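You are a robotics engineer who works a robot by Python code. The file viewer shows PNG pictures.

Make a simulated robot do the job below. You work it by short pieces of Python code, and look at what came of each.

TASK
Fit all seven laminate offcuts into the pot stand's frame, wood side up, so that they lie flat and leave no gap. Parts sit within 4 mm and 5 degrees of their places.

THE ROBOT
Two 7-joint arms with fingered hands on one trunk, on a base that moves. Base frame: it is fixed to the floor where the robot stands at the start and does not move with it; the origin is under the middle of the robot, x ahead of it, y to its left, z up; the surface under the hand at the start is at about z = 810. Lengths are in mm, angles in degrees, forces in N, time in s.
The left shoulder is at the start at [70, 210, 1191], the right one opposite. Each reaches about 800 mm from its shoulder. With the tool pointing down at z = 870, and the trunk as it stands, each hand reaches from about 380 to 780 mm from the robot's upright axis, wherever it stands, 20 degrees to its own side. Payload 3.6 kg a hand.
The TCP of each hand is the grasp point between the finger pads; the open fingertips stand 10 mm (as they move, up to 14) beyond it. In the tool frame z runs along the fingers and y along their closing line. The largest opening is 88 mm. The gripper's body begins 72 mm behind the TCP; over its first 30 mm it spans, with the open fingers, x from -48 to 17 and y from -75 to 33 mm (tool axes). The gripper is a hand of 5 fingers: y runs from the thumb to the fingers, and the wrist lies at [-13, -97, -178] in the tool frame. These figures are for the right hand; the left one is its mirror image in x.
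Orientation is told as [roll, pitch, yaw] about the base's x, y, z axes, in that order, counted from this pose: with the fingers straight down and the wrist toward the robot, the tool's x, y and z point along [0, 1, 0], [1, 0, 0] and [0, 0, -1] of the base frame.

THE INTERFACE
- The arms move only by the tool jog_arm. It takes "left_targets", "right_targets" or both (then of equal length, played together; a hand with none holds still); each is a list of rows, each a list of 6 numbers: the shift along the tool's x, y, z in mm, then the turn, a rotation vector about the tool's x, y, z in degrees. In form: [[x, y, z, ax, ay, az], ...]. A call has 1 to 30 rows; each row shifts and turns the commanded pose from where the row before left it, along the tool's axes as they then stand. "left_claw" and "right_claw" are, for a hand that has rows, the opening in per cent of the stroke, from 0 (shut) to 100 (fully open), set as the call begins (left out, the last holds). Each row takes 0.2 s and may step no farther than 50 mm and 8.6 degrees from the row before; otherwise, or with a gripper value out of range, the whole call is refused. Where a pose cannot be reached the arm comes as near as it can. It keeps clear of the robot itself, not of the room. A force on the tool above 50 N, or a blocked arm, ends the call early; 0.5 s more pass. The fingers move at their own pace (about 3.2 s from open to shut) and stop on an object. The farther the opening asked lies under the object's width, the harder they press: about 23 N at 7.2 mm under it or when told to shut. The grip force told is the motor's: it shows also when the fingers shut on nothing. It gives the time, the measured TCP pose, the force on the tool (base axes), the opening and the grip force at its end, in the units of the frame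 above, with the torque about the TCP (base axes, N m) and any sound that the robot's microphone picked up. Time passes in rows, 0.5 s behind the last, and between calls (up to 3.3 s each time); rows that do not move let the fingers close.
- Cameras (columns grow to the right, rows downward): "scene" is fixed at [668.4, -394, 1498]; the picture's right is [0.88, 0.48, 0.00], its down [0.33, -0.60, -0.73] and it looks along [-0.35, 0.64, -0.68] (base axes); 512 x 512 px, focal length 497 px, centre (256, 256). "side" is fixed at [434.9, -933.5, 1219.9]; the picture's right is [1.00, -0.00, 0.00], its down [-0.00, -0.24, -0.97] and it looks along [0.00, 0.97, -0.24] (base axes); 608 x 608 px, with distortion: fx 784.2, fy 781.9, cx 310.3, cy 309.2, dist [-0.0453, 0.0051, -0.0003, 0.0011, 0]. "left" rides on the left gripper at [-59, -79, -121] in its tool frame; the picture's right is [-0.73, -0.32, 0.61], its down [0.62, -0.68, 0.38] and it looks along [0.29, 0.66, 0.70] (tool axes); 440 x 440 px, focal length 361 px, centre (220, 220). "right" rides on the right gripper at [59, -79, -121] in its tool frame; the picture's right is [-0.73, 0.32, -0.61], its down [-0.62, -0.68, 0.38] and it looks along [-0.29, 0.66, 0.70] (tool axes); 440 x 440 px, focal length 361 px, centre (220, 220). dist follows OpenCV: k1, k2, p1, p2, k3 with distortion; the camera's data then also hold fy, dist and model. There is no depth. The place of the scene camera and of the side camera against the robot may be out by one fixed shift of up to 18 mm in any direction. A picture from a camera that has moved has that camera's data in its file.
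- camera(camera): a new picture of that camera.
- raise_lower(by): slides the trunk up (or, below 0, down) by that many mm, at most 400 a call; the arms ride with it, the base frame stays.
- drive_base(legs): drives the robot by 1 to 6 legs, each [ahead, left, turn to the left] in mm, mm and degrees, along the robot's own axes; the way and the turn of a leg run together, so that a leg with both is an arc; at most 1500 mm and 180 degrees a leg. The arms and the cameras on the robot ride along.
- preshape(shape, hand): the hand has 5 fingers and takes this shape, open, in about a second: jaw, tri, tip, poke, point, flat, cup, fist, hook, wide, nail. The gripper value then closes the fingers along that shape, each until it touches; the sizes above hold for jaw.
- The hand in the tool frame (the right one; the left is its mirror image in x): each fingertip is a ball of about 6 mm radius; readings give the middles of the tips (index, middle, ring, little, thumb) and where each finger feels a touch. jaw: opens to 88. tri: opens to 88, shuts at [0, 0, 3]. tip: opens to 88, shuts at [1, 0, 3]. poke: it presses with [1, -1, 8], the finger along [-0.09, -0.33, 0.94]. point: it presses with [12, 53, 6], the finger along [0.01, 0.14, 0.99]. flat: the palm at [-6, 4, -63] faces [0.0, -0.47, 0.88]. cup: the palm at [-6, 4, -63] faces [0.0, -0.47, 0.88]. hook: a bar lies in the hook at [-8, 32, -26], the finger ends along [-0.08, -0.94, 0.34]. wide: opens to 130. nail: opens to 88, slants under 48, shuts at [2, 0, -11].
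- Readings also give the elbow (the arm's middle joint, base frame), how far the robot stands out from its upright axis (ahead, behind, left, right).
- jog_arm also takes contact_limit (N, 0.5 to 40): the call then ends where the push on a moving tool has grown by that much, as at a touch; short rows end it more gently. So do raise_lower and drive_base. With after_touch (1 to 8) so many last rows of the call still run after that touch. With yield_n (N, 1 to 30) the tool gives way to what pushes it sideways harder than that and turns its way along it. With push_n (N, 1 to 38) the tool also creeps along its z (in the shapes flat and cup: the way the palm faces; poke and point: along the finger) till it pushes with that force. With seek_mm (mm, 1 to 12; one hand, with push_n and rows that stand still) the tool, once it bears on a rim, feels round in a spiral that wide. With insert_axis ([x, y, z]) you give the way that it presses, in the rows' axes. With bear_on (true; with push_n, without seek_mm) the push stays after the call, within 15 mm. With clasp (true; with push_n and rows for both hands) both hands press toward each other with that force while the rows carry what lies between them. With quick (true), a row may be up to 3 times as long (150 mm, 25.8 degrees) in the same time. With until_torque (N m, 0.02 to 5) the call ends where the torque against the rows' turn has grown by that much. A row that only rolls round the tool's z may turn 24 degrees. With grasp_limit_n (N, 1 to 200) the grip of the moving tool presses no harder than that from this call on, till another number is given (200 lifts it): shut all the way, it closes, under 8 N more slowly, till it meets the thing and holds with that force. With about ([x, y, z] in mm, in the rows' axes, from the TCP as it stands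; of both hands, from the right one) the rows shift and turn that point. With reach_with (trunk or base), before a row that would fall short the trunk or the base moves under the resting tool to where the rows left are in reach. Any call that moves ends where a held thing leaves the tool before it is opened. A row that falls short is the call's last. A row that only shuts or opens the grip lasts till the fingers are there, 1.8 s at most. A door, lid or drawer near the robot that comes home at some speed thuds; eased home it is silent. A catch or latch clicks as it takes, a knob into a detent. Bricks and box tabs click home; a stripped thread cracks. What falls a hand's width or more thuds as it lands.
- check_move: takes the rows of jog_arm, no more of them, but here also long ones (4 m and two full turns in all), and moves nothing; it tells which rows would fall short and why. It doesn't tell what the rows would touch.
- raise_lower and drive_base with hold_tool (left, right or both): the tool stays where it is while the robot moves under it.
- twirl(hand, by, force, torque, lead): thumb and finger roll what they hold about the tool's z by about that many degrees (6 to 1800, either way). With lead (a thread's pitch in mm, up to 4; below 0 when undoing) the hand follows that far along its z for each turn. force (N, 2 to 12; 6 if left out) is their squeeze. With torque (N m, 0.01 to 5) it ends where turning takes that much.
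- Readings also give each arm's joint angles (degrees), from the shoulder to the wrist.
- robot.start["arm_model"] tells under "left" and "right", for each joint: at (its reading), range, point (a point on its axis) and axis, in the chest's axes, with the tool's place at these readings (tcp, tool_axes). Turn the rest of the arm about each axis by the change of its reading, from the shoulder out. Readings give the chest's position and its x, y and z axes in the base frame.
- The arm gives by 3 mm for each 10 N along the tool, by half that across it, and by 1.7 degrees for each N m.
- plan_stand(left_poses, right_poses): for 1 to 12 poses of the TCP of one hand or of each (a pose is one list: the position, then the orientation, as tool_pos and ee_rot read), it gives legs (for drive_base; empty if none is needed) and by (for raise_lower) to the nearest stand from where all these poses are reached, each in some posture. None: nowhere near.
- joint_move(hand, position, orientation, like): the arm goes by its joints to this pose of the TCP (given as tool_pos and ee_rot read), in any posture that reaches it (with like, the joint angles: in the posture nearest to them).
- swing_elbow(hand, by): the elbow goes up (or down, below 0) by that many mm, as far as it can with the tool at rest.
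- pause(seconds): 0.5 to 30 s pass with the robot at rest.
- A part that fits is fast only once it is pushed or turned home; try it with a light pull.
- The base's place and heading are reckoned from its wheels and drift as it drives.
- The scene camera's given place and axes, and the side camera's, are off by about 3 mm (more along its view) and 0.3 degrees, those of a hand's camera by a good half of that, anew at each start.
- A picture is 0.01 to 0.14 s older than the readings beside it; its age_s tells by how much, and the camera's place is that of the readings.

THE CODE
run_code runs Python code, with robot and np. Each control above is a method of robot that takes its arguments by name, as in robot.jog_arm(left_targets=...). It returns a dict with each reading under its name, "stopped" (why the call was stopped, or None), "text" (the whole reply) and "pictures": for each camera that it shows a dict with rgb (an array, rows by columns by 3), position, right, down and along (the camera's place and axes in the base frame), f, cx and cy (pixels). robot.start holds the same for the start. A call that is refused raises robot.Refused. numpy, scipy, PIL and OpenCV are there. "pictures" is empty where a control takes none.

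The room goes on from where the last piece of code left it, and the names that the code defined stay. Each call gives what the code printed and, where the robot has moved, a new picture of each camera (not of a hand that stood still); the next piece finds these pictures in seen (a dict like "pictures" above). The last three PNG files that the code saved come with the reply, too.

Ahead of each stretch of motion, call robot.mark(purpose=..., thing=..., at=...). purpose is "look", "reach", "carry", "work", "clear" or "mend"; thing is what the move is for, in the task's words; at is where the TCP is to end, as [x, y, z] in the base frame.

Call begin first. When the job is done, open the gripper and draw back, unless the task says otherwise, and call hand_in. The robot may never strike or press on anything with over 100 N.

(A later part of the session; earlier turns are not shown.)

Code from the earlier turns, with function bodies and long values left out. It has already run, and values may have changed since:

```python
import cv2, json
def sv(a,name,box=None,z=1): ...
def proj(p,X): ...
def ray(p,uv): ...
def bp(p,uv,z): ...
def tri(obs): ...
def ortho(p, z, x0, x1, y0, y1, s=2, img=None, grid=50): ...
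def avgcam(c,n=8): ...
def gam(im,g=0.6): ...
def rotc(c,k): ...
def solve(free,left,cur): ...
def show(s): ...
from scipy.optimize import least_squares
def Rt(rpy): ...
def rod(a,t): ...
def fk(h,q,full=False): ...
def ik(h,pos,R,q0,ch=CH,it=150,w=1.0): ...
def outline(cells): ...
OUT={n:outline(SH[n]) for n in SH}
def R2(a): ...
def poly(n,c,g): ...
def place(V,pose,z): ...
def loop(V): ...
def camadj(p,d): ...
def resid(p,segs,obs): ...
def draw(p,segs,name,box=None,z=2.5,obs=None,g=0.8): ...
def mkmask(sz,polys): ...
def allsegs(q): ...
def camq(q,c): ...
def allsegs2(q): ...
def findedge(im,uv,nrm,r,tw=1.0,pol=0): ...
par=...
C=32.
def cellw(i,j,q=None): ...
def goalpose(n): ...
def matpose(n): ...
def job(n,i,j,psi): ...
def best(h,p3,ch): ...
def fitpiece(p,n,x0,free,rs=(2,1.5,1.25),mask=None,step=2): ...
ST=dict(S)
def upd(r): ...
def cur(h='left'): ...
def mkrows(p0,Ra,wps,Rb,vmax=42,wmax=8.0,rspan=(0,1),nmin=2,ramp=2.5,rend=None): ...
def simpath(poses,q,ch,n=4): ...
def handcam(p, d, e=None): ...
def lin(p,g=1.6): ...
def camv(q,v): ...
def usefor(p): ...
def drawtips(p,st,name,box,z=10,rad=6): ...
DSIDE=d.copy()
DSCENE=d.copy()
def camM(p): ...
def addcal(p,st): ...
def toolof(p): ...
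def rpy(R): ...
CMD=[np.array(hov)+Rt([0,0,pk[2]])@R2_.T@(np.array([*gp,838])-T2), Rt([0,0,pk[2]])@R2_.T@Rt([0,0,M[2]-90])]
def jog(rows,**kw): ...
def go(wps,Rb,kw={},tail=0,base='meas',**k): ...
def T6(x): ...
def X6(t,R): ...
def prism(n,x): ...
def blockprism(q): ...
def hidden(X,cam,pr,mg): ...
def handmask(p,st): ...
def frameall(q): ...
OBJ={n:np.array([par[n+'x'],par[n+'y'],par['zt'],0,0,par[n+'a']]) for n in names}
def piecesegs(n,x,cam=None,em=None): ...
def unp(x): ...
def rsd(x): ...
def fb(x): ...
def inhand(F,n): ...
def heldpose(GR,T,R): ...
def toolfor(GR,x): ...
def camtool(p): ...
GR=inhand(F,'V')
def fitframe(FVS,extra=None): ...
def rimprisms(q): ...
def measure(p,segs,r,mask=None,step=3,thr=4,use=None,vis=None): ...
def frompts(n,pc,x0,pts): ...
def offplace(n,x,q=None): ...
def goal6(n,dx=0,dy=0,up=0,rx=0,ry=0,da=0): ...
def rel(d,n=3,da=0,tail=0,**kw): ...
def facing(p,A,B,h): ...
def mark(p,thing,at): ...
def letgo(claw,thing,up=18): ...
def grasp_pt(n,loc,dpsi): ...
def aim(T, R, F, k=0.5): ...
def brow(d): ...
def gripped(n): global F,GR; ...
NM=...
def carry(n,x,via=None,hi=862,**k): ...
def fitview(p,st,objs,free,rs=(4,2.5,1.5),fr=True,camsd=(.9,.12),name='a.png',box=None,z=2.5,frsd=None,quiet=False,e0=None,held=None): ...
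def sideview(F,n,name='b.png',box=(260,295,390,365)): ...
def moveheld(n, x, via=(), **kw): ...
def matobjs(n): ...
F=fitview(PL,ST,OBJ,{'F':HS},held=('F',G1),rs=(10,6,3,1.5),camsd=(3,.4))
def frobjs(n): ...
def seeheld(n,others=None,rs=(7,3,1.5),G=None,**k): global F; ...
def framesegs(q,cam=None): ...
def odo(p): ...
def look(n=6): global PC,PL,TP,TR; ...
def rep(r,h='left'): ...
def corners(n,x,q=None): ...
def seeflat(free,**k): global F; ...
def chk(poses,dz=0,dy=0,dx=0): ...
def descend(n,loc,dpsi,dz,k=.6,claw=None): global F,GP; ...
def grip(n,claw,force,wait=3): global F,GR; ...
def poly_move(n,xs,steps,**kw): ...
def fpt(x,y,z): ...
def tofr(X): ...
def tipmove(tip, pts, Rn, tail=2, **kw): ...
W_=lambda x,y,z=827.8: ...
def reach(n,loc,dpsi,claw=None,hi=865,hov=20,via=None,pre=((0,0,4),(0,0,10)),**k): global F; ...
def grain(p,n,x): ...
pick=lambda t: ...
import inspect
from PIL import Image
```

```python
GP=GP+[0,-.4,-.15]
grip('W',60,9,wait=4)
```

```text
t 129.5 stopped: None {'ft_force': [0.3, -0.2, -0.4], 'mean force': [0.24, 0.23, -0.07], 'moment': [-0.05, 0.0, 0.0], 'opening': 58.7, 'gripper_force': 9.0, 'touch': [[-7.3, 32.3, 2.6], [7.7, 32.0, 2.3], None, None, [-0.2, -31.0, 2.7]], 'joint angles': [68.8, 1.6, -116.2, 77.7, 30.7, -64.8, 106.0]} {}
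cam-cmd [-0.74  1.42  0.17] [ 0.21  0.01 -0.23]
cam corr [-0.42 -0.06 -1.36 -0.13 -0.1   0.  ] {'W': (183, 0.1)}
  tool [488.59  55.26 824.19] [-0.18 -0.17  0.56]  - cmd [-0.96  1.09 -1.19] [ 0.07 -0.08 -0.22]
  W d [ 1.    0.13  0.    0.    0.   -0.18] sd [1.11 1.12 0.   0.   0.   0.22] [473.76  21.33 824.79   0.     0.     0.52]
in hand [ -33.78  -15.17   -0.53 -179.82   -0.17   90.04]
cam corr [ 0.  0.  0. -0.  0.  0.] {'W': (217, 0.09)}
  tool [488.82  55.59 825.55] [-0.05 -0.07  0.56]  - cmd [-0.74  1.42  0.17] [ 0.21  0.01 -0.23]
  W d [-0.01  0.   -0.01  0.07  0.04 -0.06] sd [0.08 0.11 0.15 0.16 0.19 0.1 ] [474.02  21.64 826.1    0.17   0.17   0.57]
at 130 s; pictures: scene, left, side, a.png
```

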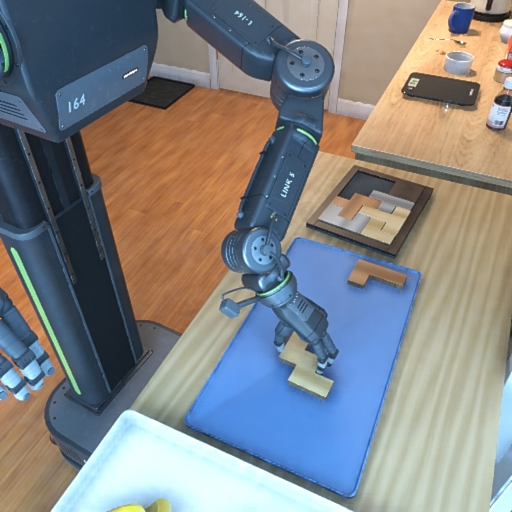

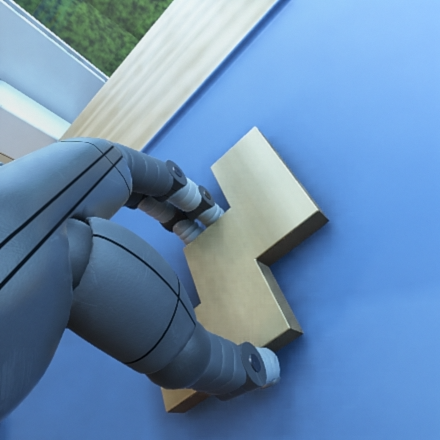

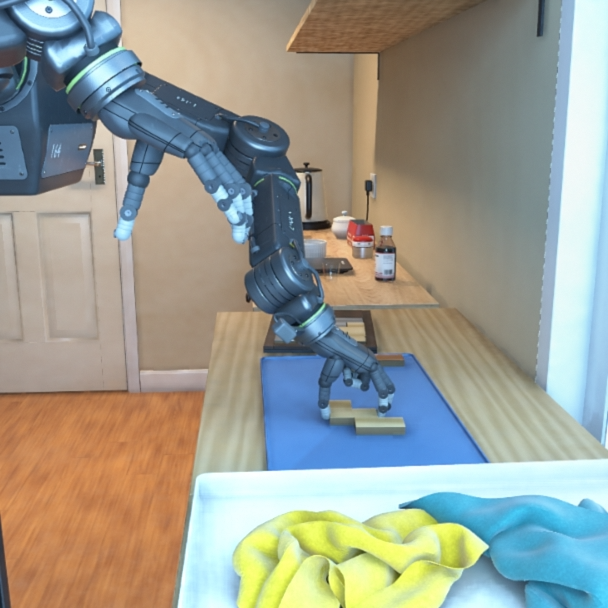

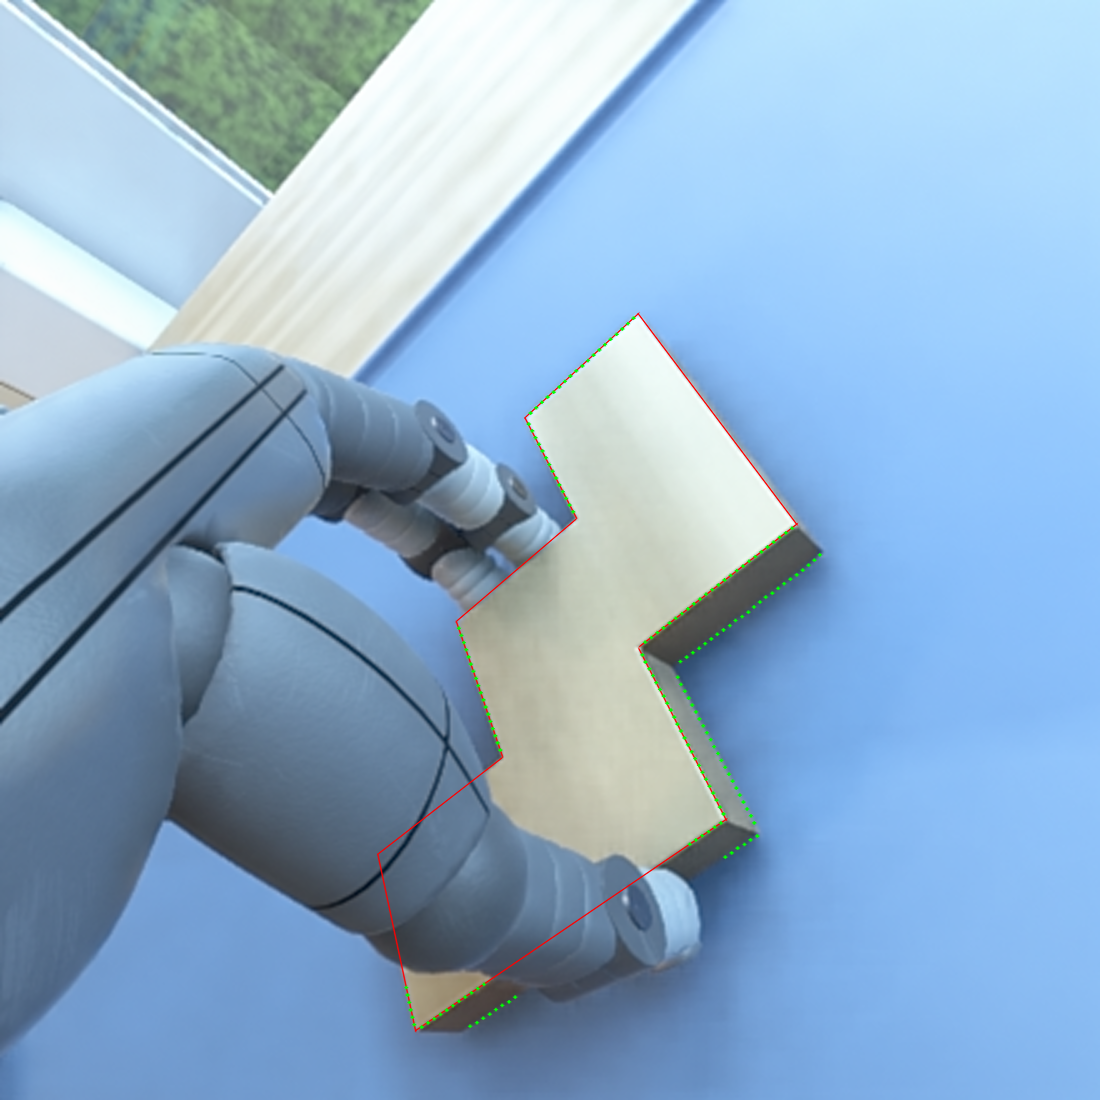

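```python
ps=camadj(robot.camera(camera='scene')['pictures']['scene'],DSCENE); pd=camadj(robot.camera(camera='side')['pictures']['side'],DSIDE)
def ray_(p,u,v):
    d=np.array(p['along'])+np.array(p['right'])*(u-p['cx'])/p['f']+np.array(p['down'])*(v-p['cy'])/p.get('fy',p['f']); return np.array(p['position']),d/np.linalg.norm(d)
def tri_(a,b):
    A=sum(np.eye(3)-np.outer(d,d) for o,d in(a,b)); B=sum((np.eye(3)-np.outer(d,d))@o for o,d in(a,b)); return np.linalg.solve(A,B)
print(tri_(ray_(ps,351.5,145),ray_(pd,252.5,307.5)))
T,R=toolfor(GR,goal6('W',-1,1.5,18)); print(T,rpy(R))
for rs in [(0.02,.6),(0.02,.7),(0.02,.8),(0.02,.9)]:
    hi=862
    rows=[brow([0,0,d]) for d in(2,4.5,7.5)]; p=CMD[0]+[0,0,14]; u=(T-p)*[1,1,0]; u/=np.linalg.norm(u)
    w=[np.r_[(p+u*15)[:2],hi]]+[np.r_[(T-u*20)[:2],hi],T]
    rows+=mkrows(p,CMD[1],w,R,rspan=rs,vmax=35,wmax=8.35,ramp=2,rend=3)
    print(rs,len(rows),robot.check_move(left_targets=rows+[[0,0,12,0,0,0]])['text'].split('\n')[0])
```

```text
[309.29125399 760.87725417 795.23943078]
[425.44780729 548.60695803 846.50416856] [ -0.18245736  -0.16798312 -91.90690198]
(0.02, 0.6) 22 every row is in reach
(0.02, 0.7) 21 every row is in reach
(0.02, 0.8) 19 every row is in reach
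(0.02, 0.9) 19 every row is in reach
at 130 s; pictures: scene, side
```

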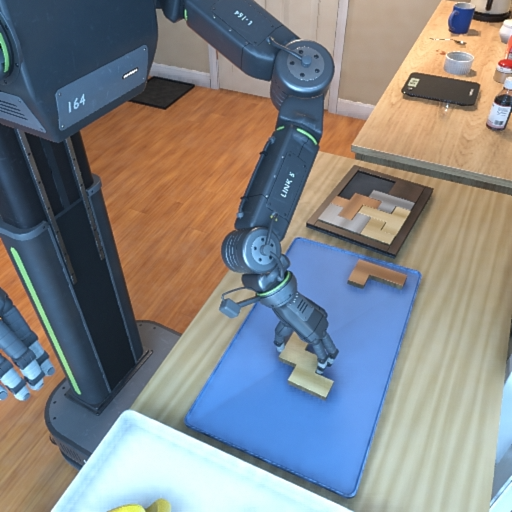

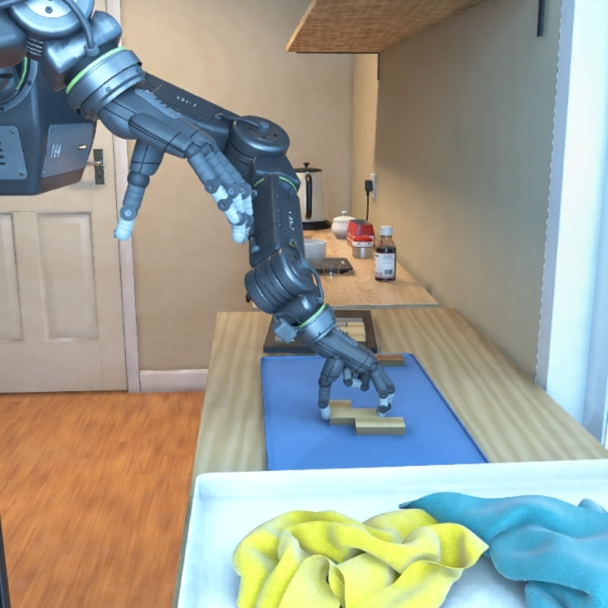

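```python
r=carry('W',goal6('W',-.8,1.5,19),rspan=(.02,.72),rend=4)
seeheld('W',G=GR); corners('W',F['o']['W']); print(X6(*inhand(F,'W')).round(2))
```

```text
21 every row is in reach
t 135.4 stopped: None {'ft_force': [0.3, 0.6, -0.3], 'moment': [-0.01, 0.02, 0.01], 'opening': 58.1, 'gripper_force': 8.9, 'touch': [[-6.7, 31.3, 3.0], [6.9, 33.2, 2.6], None, None, [0.2, -30.5, 2.7]], 'joint angles': [73.1, 61.2, -118.9, 58.7, -29.8, 63.1, 56.5]} {}
cam-cmd [-3.42  0.16  1.49] [0.02 0.12 0.02]
cam corr [ 1.17 -0.86 -1.23  0.46 -0.6   0.04] {'t': (28, 0.31), 'W': (215, 0.14), 'U': (4, 1.09), '#': (275, 0.09)}
  tool [424.73 548.92 847.7 ] [  0.42   0.44 -91.85]  - cmd [-0.92  0.32  0.2 ] [0.6  0.6  0.06]
  W d [ 0.01  0.21 -0.04 -0.02 -0.01 -0.01] sd [0.08 0.12 0.15 0.18 0.19 0.1 ] | off place [-1.79  1.54 19.04  0.42 -0.9  -0.3 ]
  V d [ 0.  0. -0. -0.  0. -0.] sd [0.4 0.4 0.  0.  0.  0.3] | off place [-1.23 -0.8   0.    0.    0.   -0.34]
  t d [-0.62  0.84 -0.    0.    0.    0.28] sd [0.25 0.18 0.   0.   0.   0.22] | off place [-1.53 -0.94 -0.   -0.    0.   -0.02]
  F d [ 0.  0.  0. -0. -0.  0.] sd [0.4 0.4 0.  0.  0.  0.3] | off place [-0.55 -1.82 -0.   -0.    0.   -0.85]
  T d [-0. -0.  0.  0. -0.  0.] sd [0.4 0.4 0.  0.  0.  0.3] | off place [ 0.64 -1.73 -0.   -0.    0.   -0.11]
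  U d [-0.01 -0.34  0.    0.   -0.    0.23] sd [0.4  0.38 0.   0.   0.   0.29] | off place [-0.86 -1.17  0.   -0.    0.    0.23]
   corner [0.5 5.5] bottom off [-1.39  1.69 19.22]
   corner [0.5 4.5] bottom off [-1.56  1.69 18.97]
   corner [-0.5  4.5] bottom off [-1.55  1.86 18.48]
   corner [-0.5  2.5] bottom off [-1.88  1.86 17.97]
   corner [0.5 2.5] bottom off [-1.89  1.69 18.46]
   corner [0.5 3.5] bottom off [-1.72  1.69 18.71]
   corner [1.5 3.5] bottom off [-1.73  1.52 19.2 ]
   corner [1.5 4.5] bottom off [-1.56  1.52 19.46]
   corner [2.5 4.5] bottom off [-1.56  1.35 19.95]
   corner [2.5 5.5] bottom off [-1.4   1.35 20.2 ]
[ -33.69  -15.09   -0.38 -179.54   -0.02   90.4 ]
at 135 s; pictures: scene, left, side, a.png
```

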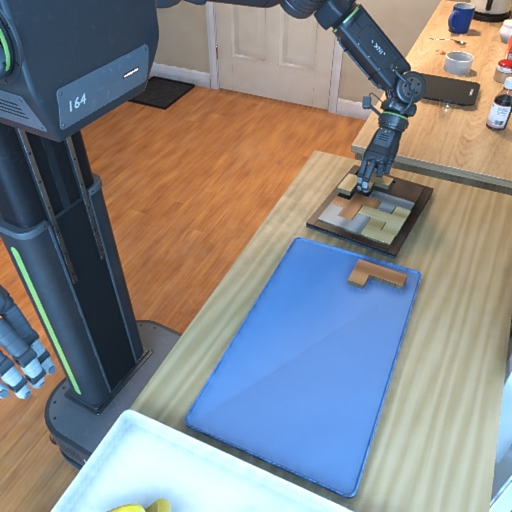

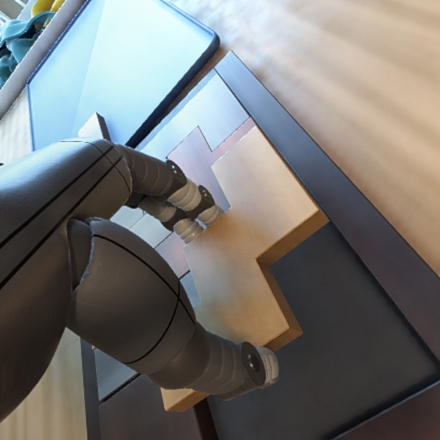

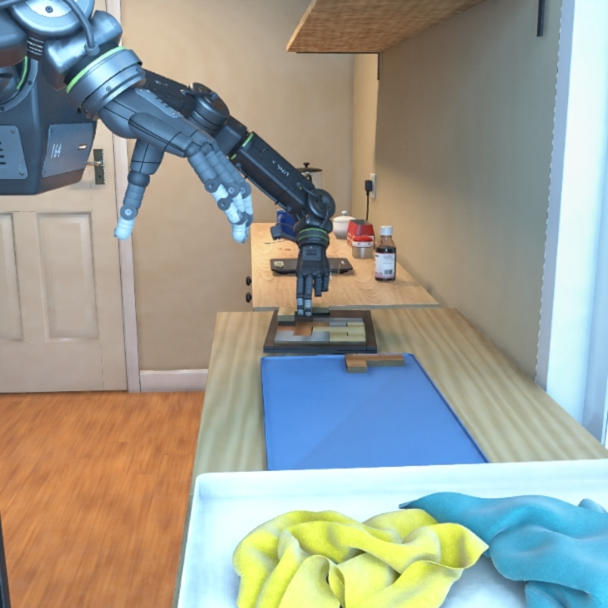

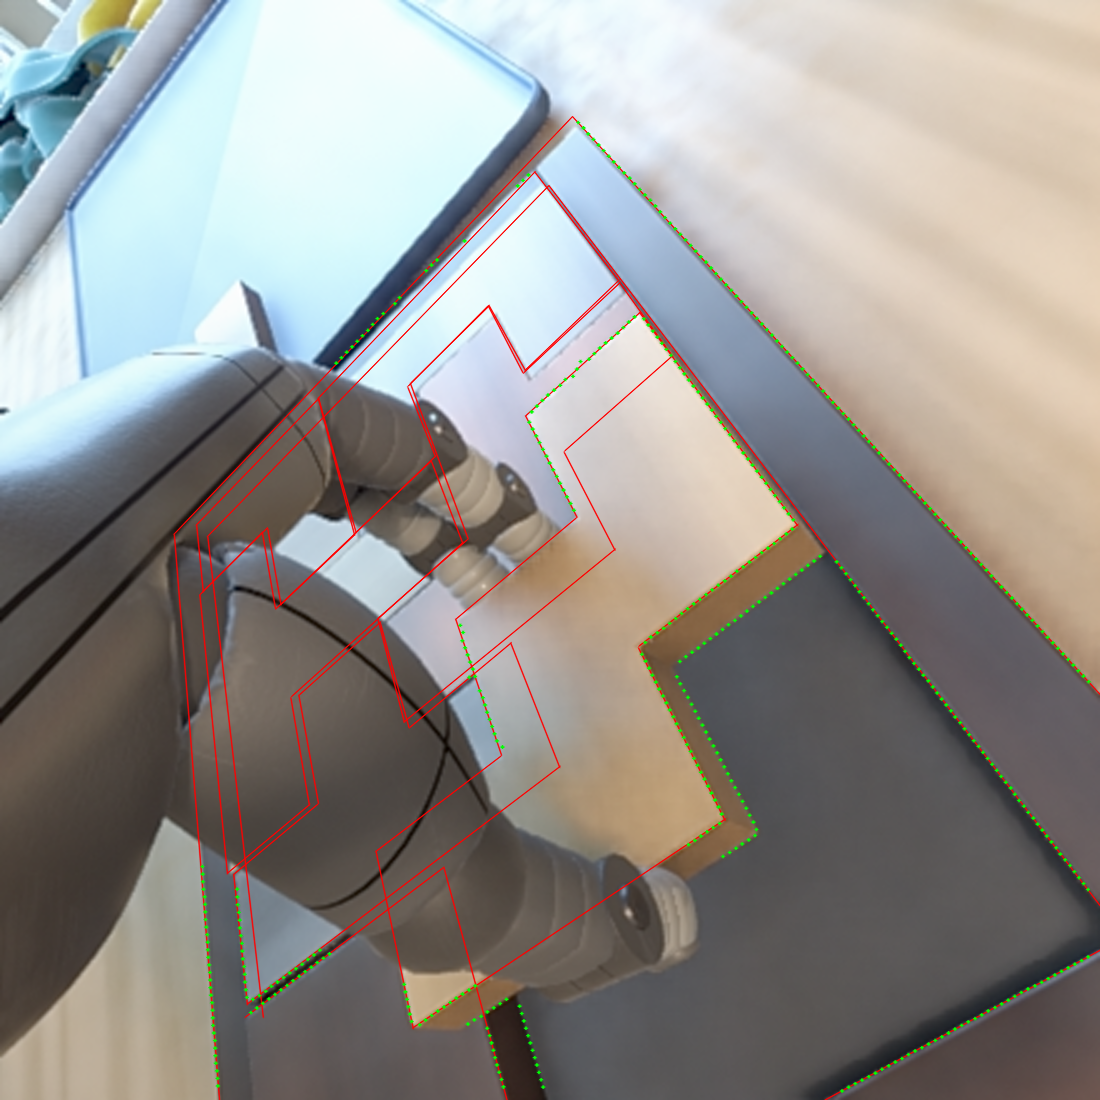

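```python
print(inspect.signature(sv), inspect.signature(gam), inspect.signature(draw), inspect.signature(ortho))
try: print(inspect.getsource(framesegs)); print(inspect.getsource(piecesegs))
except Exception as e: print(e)
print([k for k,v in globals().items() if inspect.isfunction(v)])
look(12)
img=PL['rgb']
Image.fromarray(np.clip(img,0,255).astype(np.uint8)).crop((110,30,330,250)).resize((1100,1100),Image.BICUBIC).save('a.png')
g=(np.clip(img/255*1.8,0,1)**.7*255).astype(np.uint8)
Image.fromarray(g).crop((60,200,440,440)).resize((1330,840),Image.BICUBIC).save('b.png')
print(ST['text'])
```

```text
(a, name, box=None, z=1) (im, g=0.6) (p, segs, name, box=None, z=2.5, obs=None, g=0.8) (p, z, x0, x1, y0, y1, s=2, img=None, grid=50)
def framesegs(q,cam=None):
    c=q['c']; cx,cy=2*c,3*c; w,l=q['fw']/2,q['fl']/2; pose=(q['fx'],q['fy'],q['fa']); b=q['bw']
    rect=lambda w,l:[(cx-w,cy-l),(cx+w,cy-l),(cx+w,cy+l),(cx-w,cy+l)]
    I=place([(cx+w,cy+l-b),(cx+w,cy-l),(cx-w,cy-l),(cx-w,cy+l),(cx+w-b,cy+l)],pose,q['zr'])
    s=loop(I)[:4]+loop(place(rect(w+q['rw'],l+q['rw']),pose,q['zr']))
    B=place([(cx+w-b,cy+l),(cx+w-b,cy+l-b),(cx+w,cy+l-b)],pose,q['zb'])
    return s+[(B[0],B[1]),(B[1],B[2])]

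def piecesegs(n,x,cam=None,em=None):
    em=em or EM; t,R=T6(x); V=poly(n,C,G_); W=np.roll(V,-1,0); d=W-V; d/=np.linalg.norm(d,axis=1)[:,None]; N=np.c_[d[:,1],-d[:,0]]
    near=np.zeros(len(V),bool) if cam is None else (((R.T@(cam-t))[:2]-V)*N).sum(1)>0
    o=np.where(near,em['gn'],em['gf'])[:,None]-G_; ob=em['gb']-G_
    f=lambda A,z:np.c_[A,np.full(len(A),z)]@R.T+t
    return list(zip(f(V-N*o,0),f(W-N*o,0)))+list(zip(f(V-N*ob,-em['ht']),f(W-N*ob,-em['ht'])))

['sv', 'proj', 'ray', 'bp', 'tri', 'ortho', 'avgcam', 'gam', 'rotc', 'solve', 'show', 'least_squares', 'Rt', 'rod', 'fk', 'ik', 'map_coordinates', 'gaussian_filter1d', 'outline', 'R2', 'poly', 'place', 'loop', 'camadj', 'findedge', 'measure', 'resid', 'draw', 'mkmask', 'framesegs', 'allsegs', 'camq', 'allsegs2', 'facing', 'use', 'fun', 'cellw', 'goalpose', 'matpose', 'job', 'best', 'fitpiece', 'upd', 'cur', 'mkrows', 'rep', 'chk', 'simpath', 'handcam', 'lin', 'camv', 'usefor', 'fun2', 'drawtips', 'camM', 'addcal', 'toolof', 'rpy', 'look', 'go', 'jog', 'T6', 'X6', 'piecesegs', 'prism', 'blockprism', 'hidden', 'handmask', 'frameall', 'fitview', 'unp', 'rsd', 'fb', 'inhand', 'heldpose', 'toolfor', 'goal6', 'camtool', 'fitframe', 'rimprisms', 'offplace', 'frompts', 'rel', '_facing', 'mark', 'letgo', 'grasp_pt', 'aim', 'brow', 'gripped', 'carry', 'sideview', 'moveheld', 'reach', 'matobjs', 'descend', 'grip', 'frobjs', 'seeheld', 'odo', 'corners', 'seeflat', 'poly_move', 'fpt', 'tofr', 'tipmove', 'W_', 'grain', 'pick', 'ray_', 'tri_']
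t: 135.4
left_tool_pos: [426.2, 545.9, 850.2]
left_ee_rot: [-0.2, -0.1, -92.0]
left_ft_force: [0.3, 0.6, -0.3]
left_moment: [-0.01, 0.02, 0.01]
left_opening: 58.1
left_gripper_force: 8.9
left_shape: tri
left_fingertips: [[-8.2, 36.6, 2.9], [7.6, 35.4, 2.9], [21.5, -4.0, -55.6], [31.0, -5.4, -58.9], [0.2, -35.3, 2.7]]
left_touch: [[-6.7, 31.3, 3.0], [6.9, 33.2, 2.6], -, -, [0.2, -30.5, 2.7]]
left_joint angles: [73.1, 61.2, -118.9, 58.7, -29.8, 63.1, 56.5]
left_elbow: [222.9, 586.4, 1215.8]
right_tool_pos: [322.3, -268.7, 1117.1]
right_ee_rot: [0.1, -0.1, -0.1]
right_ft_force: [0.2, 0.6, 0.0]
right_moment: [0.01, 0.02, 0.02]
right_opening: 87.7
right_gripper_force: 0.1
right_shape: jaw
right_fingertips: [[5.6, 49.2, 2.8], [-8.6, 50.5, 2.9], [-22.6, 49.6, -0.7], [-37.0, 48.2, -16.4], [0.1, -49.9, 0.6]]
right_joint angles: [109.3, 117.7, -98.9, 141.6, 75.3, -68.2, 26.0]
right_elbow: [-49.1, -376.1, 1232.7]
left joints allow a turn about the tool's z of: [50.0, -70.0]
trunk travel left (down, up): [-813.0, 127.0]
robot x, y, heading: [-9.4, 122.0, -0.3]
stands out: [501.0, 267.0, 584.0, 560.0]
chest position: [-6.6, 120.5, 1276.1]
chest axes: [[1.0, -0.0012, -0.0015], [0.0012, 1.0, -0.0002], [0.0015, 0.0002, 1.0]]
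at 135 s; pictures: a.png, b.png
```

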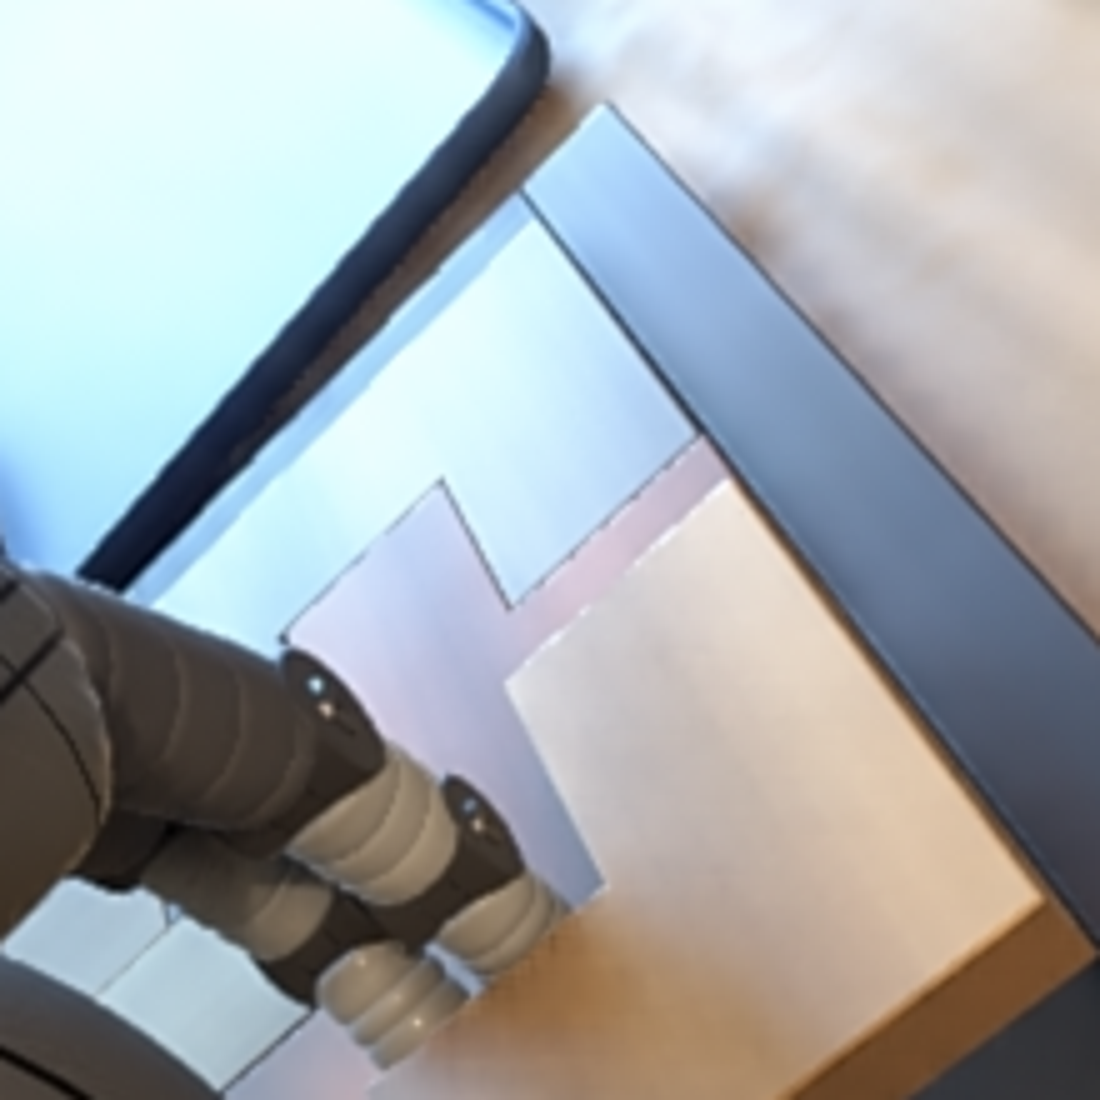

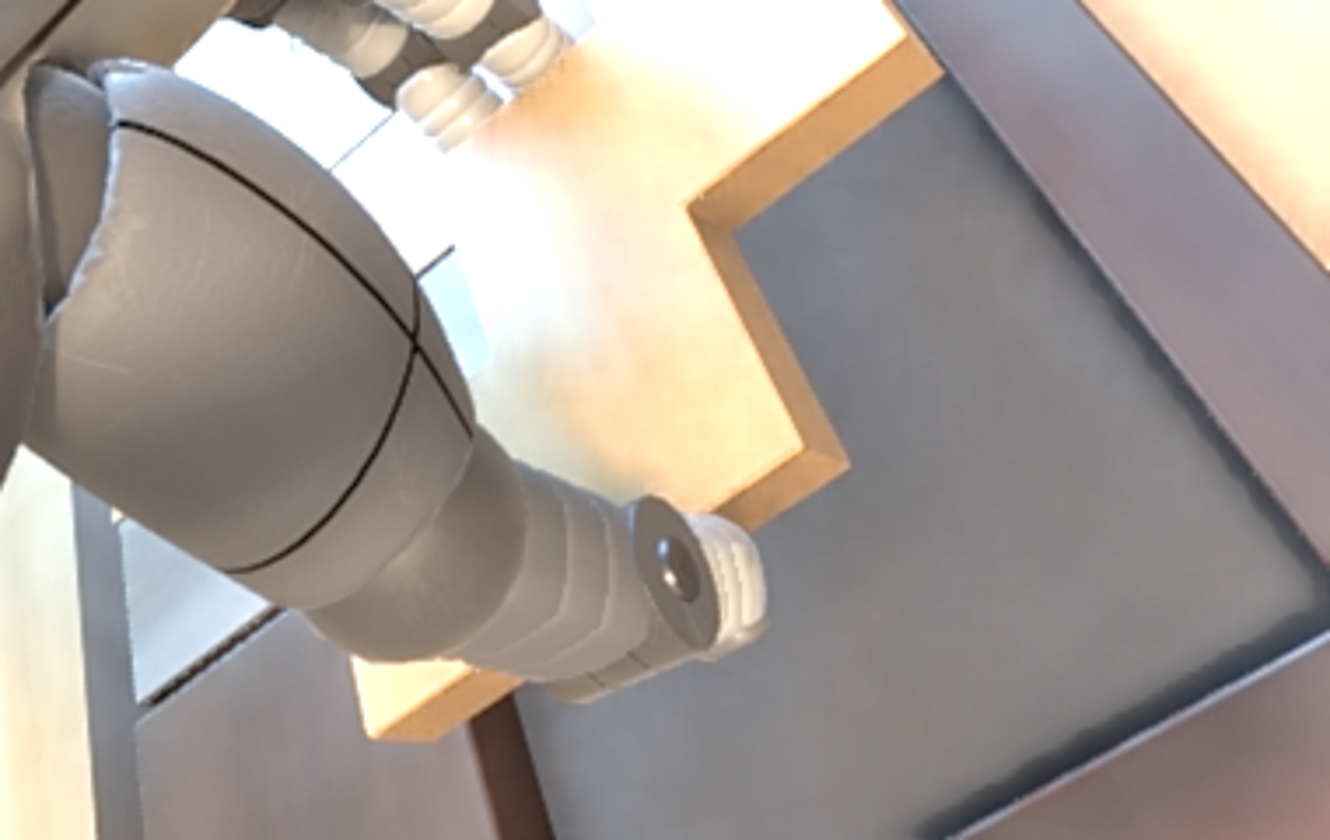

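```python
A_=lambda u,v:np.array([110+u/5,30+v/5]); B_=lambda u,v:np.array([60+u/3.5,200+v/3.5])
w_,l_=par['fw']/2,par['fl']/2; rw=par['rw']
pts=[(fpt(64-w_-rw,96-l_-rw,823.2),A_(604,102),.5),(fpt(64-w_,96-l_-rw,823.2),A_(521,188),.5),
     (fpt(-16.5,-16.3,829.1),A_(536,214),.8),(fpt(15.1,15.0,829.1),A_(441,481),.8),(fpt(15.1,47.0,829.1),A_(511,608),.8),(fpt(-16.5,47.,829.1),A_(699,433),.8),(fpt(47.1,15,829.1),A_(283,638),.8),
     (fpt(64+w_,96+l_-64.15,828.1),B_(137,720),.7)]
sg=framesegs(par)
hm=handmask(PL,ST)
def mycam(e0,sd=(1.5,.15)):
    e=np.array(e0,float); ob=np.zeros((0,7))
    for r in (None,2,1.5):
        if r:
            pc=camadj(PC,e); m=hm.copy()
            t,R=T6(Wx(e)); V=poly('W',C,-2.)
            for z in np.linspace(0,-12,5): cv2.fillPoly(m,[np.round(proj(pc,np.c_[V,np.full(len(V),z)]@R.T+t)).astype(np.int32)],1)
            ob=measure(pc,sg,r,mask=m,use=lambda si,a,b:None if si in(0,1) else 0)
        f=lambda e:np.r_[np.concatenate([(proj(camadj(PC,e),X)-uv)/s for X,uv,s in pts]),(resid(camadj(PC,e),sg,ob)/1.2 if len(ob) else []),e[:3]/sd[0],e[3:]/sd[1]]
        e=least_squares(f,e).x
    pc=camadj(PC,e); rr=resid(pc,sg,ob)
    print({int(s):(int((ob[:,0]==s).sum()),rr[ob[:,0]==s].mean().round(2),rr[ob[:,0]==s].std().round(2)) for s in set(ob[:,0])})
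    print([(proj(pc,X)-uv).round(1) for X,uv,s in pts])
    return e,ob
G1=inhand(F,'W')
Wx=lambda e:heldpose(G1,*toolof(camadj(PL,e)))
e,ob=mycam(np.zeros(6)); print(e.round(2), offplace('W',Wx(e)).round(2), toolof(camadj(PL,e))[0], rpy(toolof(camadj(PL,e))[1]))
ss=sg+sum([piecesegs(n,OBJ[n])[:len(OUT[n][0])] for n in 'UFTtV'],[])
draw(camadj(PC,e),ss,'a.png',None,3,ob)
```

```text
{2: (70, np.float64(-0.4), np.float64(0.53)), 3: (38, np.float64(0.1), np.float64(0.09)), 4: (45, np.float64(-0.28), np.float64(0.18)), 5: (30, np.float64(0.15), np.float64(0.12)), 7: (100, np.float64(-0.22), np.float64(0.54)), 8: (8, np.float64(0.59), np.float64(0.1)), 9: (14, np.float64(-0.49), np.float64(0.03))}
[array([ 0.1, -0.3]), array([-0.3, -0.1]), array([-0.8, -0.8]), array([-0.9, -1.2]), array([-0.6, -0.7]), array([-0.4, -1.3]), array([-1.2, -1.2]), array([-1.1,  1.7])]
[ 2.49  0.58 -0.55 -0.05 -0.11 -0.1 ] [-1.72  1.79 20.13 -0.09 -0.41 -0.44] [424.82890999 549.14377634 848.62960597] [ -0.04745265  -0.09202714 -91.98836548]
at 135 s; pictures: a.png
```

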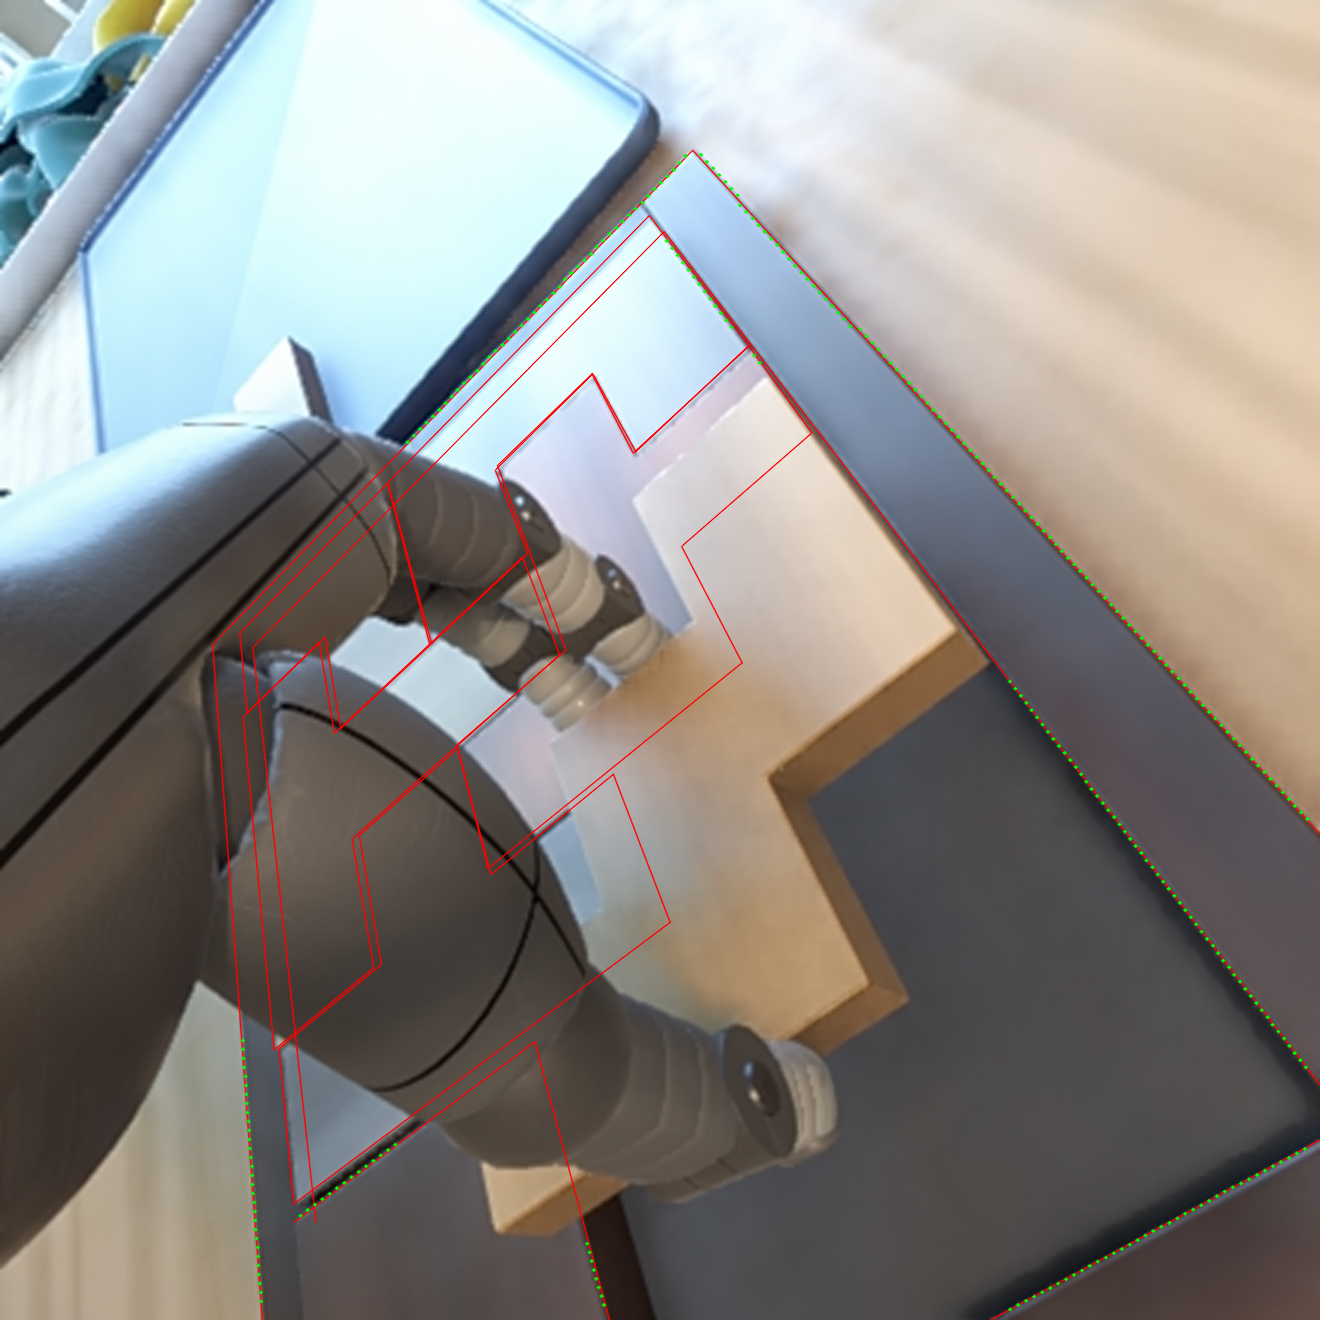

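```python
def see2(n,e0,sd=(2.,.15),rs=(4,2,1.5),name='a.png',skip=(0,1)):
    global F,E2
    seeheld(n,quiet=True,name=None); G1=inhand(F,n); hm=handmask(PL,ST); sg=framesegs(par)
    X=lambda e:heldpose(G1,*toolof(camadj(PL,e))); e=np.array(e0,float)
    for r in rs:
        pc=camadj(PC,e); m=hm.copy(); t,R=T6(X(e)); V=poly(n,C,-2.)
        for z in np.linspace(0,-12,5): cv2.fillPoly(m,[np.round(proj(pc,np.c_[V,np.full(len(V),z)]@R.T+t)).astype(np.int32)],1)
        ob=measure(pc,sg,r,mask=m,use=lambda si,a,b:None if si in skip else (-1 if si==4 else 0),vis=lambda Y,si:not(si==2 and tofr(Y)[1]<140))
        e=least_squares(lambda e:np.r_[resid(camadj(PC,e),sg,ob)/1.2,(e[:3]-e0[:3])/sd[0],e[3:]/sd[1]],e,loss='soft_l1').x
    pc=camadj(PC,e); rr=resid(pc,sg,ob)
    print({int(s):(int((ob[:,0]==s).sum()),float(rr[ob[:,0]==s].mean().round(2)),float(rr[ob[:,0]==s].std().round(2))) for s in set(ob[:,0])})
    F=dict(F); F['tool']=toolof(camadj(PL,e)); F['o']={**F['o'],n:X(e)}; F['e']=e; F['pc']=pc; E2=e
    print('e',e.round(2),'off',offplace(n,X(e)).round(2),'tool-cmd',(F['tool'][0]-CMD[0]).round(2),(rpy(F['tool'][1])-rpy(CMD[1])).round(2),'in hand',X6(*G1).round(2))
    draw(pc,sg+piecesegs(n,X(e))+sum([piecesegs(m,OBJ[m])[:len(OUT[m][0])] for m in frobjs(n) if m!=n],[]),name,None,3,ob)
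F['tool']=toolof(camadj(PL,e)); F['o']['W']=Wx(e); F['e']=e; E2=e.copy()
see2('W',E2)
r=moveheld('W',goal6('W',-1.4,.5,12.4,0,-.6,-.3),vmax=3,ramp=1,rend=2,tail=1)
see2('W',E2*[.7,.7,.7,0,0,0]); corners('W',F['o']['W'])
```

```text
{2: (55, -0.1, 0.09), 3: (38, 0.03, 0.1), 4: (45, -0.02, 0.2), 5: (30, 0.18, 0.11), 7: (101, 0.03, 0.56), 8: (8, 0.29, 0.1), 9: (14, -0.18, 0.03)}
e [ 2.24  0.52 -0.92 -0.07 -0.19 -0.02] off [-1.68  1.76 19.84 -0.09 -0.49 -0.36] tool-cmd [-0.8   0.52  0.85] [ 0.22  0.06 -0.  ] in hand [ -33.69  -15.09   -0.37 -179.54   -0.03   90.4 ]
5 rows; aim [425.88 547.34 840.1 ] [ -0.08  -0.07 -91.85]
t 136.6 stopped: None {'ft_force': [0.1, 0.0, 0.5], 'moment': [-0.01, -0.02, 0.01], 'opening': 58.1, 'gripper_force': 9.3, 'touch': [[-6.9, 32.2, 3.5], [6.9, 32.7, 3.0], None, None, [-0.3, -31.2, 2.5]], 'joint angles': [71.3, 59.5, -118.4, 56.1, -28.7, 63.3, 55.4]} {}
cam-cmd [0.43 0.13 0.41] [-0.21 -0.07  0.06]
{2: (53, -0.06, 0.15), 3: (40, 0.04, 0.09), 4: (48, -0.05, 0.2), 5: (32, 0.21, 0.12), 7: (101, 0.06, 0.55), 8: (6, 0.46, 0.21), 9: (15, -0.23, 0.09)}
e [ 0.59  1.17 -0.81  0.01 -0.28 -0.14] off [ 0.75  1.22 11.42 -0.08 -0.41 -0.39] tool-cmd [ 1.39  1.18 -0.15] [ 0.06 -0.06 -0.08] in hand [ -33.68  -15.07   -0.38 -179.57   -0.06   90.4 ]
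   corner [0.5 5.5] bottom off [ 1.12  1.27 11.3 ]
   corner [0.5 4.5] bottom off [ 0.9   1.27 11.34]
   corner [-0.5  4.5] bottom off [ 0.91  1.48 11.11]
   corner [-0.5  2.5] bottom off [ 0.48  1.48 11.18]
   corner [0.5 2.5] bottom off [ 0.47  1.27 11.41]
   corner [0.5 3.5] bottom off [ 0.69  1.27 11.37]
   corner [1.5 3.5] bottom off [ 0.69  1.05 11.6 ]
   corner [1.5 4.5] bottom off [ 0.91  1.05 11.57]
   corner [2.5 4.5] bottom off [ 0.9   0.84 11.8 ]
   corner [2.5 5.5] bottom off [ 1.12  0.84 11.76]
at 137 s; pictures: scene, left, side, a.png
```

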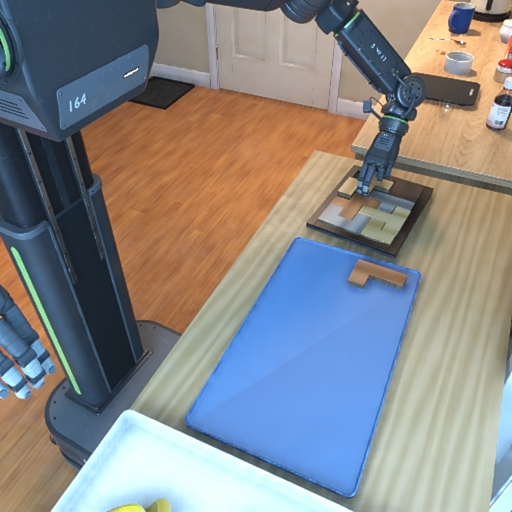

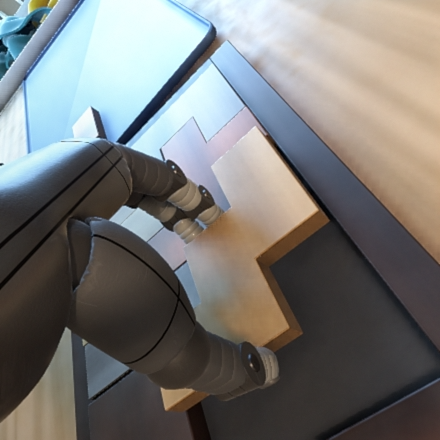

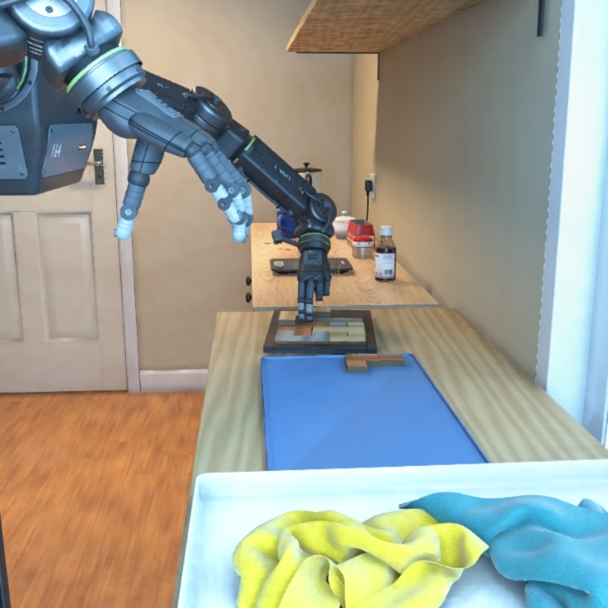

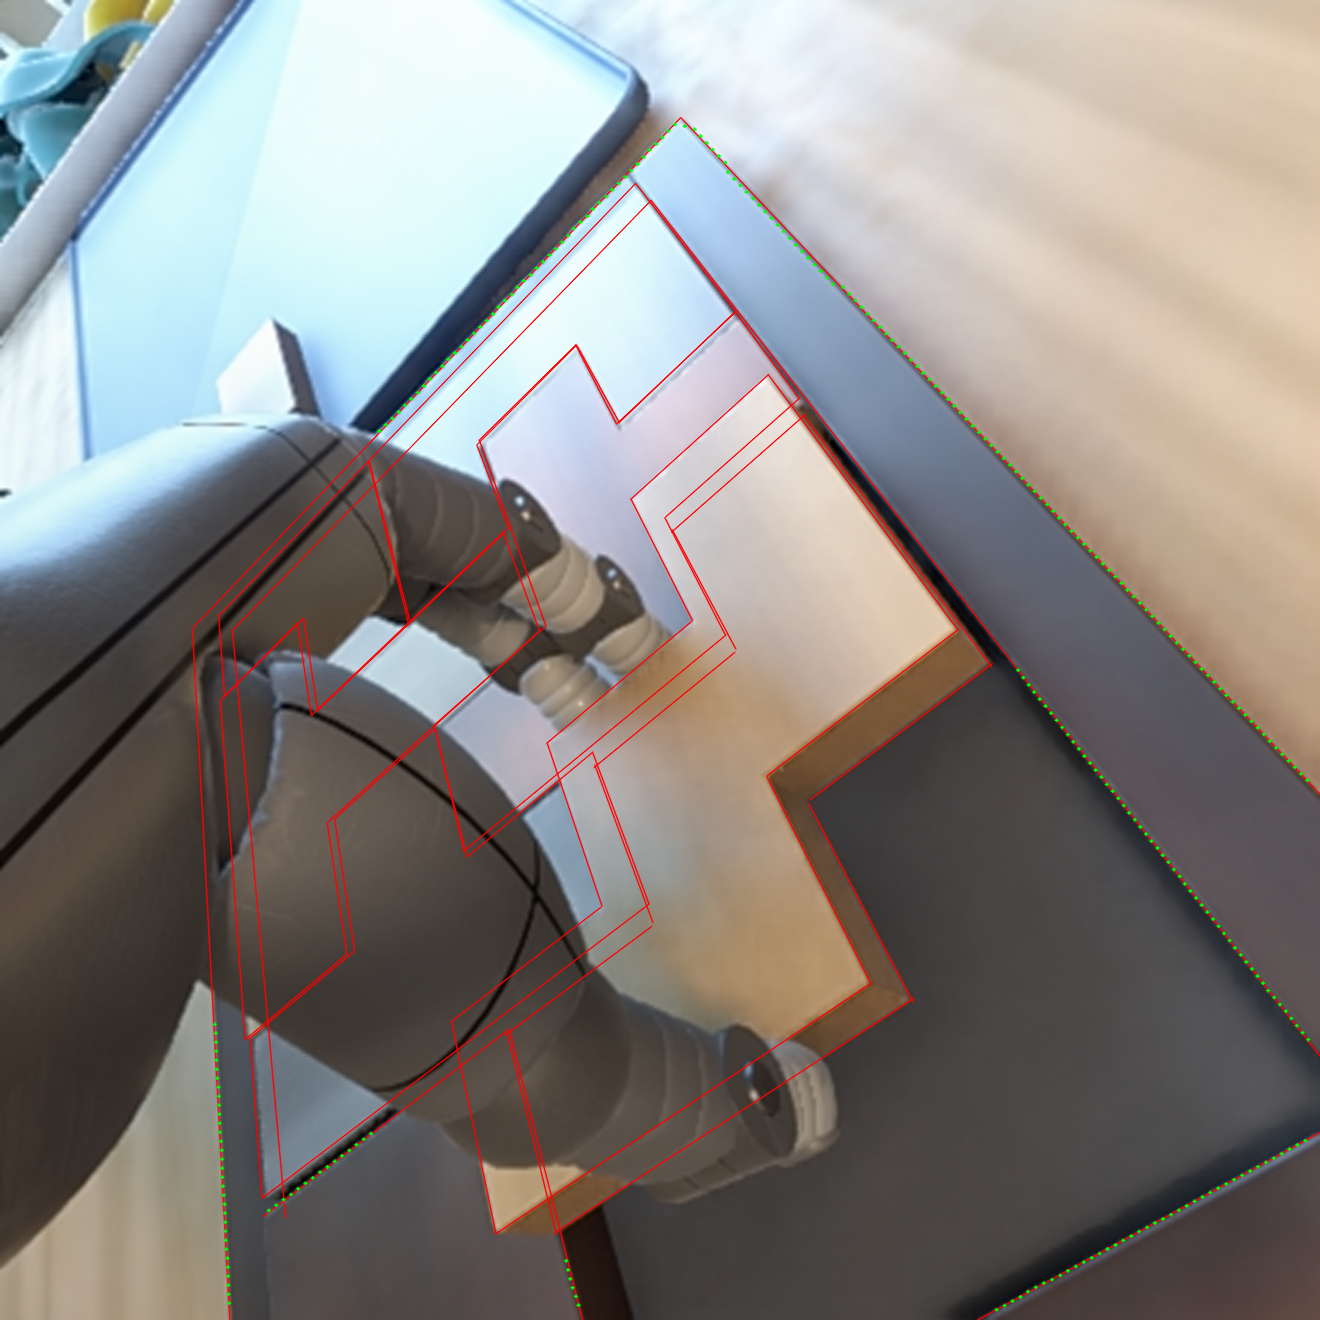

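```python
r=poly_move('W',[goal6('W',-1.0,-.2,11.4,0,-.5,-.3),goal6('W',-.9,-.8,10.1,0,-.5,-.3)],[1,2],tail=1)
see2('W',E2*[1,1,1,0,0,0]); corners('W',F['o']['W'])
```

```text
t 137.4 stopped: None {'ft_force': [-0.4, 1.0, 0.3], 'moment': [-0.03, 0.02, 0.02], 'opening': 59.5, 'gripper_force': 8.8, 'touch': [[-7.0, 33.4, 3.4], [6.9, 32.5, 2.8], None, None, [-1.1, -31.0, 3.6]], 'joint angles': [71.6, 60.3, -118.5, 58.1, -29.3, 61.8, 55.7]} {}
cam-cmd [-0.5   0.39  0.87] [ 0.05  0.19 -0.11]
{2: (56, -0.1, 0.12), 3: (33, 0.06, 0.13), 4: (47, -0.03, 0.19), 5: (33, 0.19, 0.12), 7: (103, 0.05, 0.58), 8: (5, 0.35, 0.07), 9: (18, -0.24, 0.08)}
e [ 0.86  0.49 -1.11 -0.05 -0.31 -0.06] off [-1.42 -1.37 10.26  0.17  0.2   0.77] tool-cmd [0.94 0.72 0.15] [ 0.37  0.15 -0.16] in hand [-34.26 -14.44  -0.75 179.42  -0.01  89.26]
   corner [0.5 5.5] bottom off [-2.02 -1.47 10.41]
   corner [0.5 4.5] bottom off [-1.59 -1.47 10.32]
   corner [-0.5  4.5] bottom off [-1.59 -1.89 10.43]
   corner [-0.5  2.5] bottom off [-0.74 -1.89 10.25]
   corner [0.5 2.5] bottom off [-0.74 -1.47 10.14]
   corner [0.5 3.5] bottom off [-1.17 -1.47 10.23]
   corner [1.5 3.5] bottom off [-1.17 -1.04 10.12]
   corner [1.5 4.5] bottom off [-1.6  -1.04 10.21]
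   corner [2.5 4.5] bottom off [-1.6  -0.62 10.09]
   corner [2.5 5.5] bottom off [-2.02 -0.62 10.18]
at 137 s; pictures: scene, side, a.png
```

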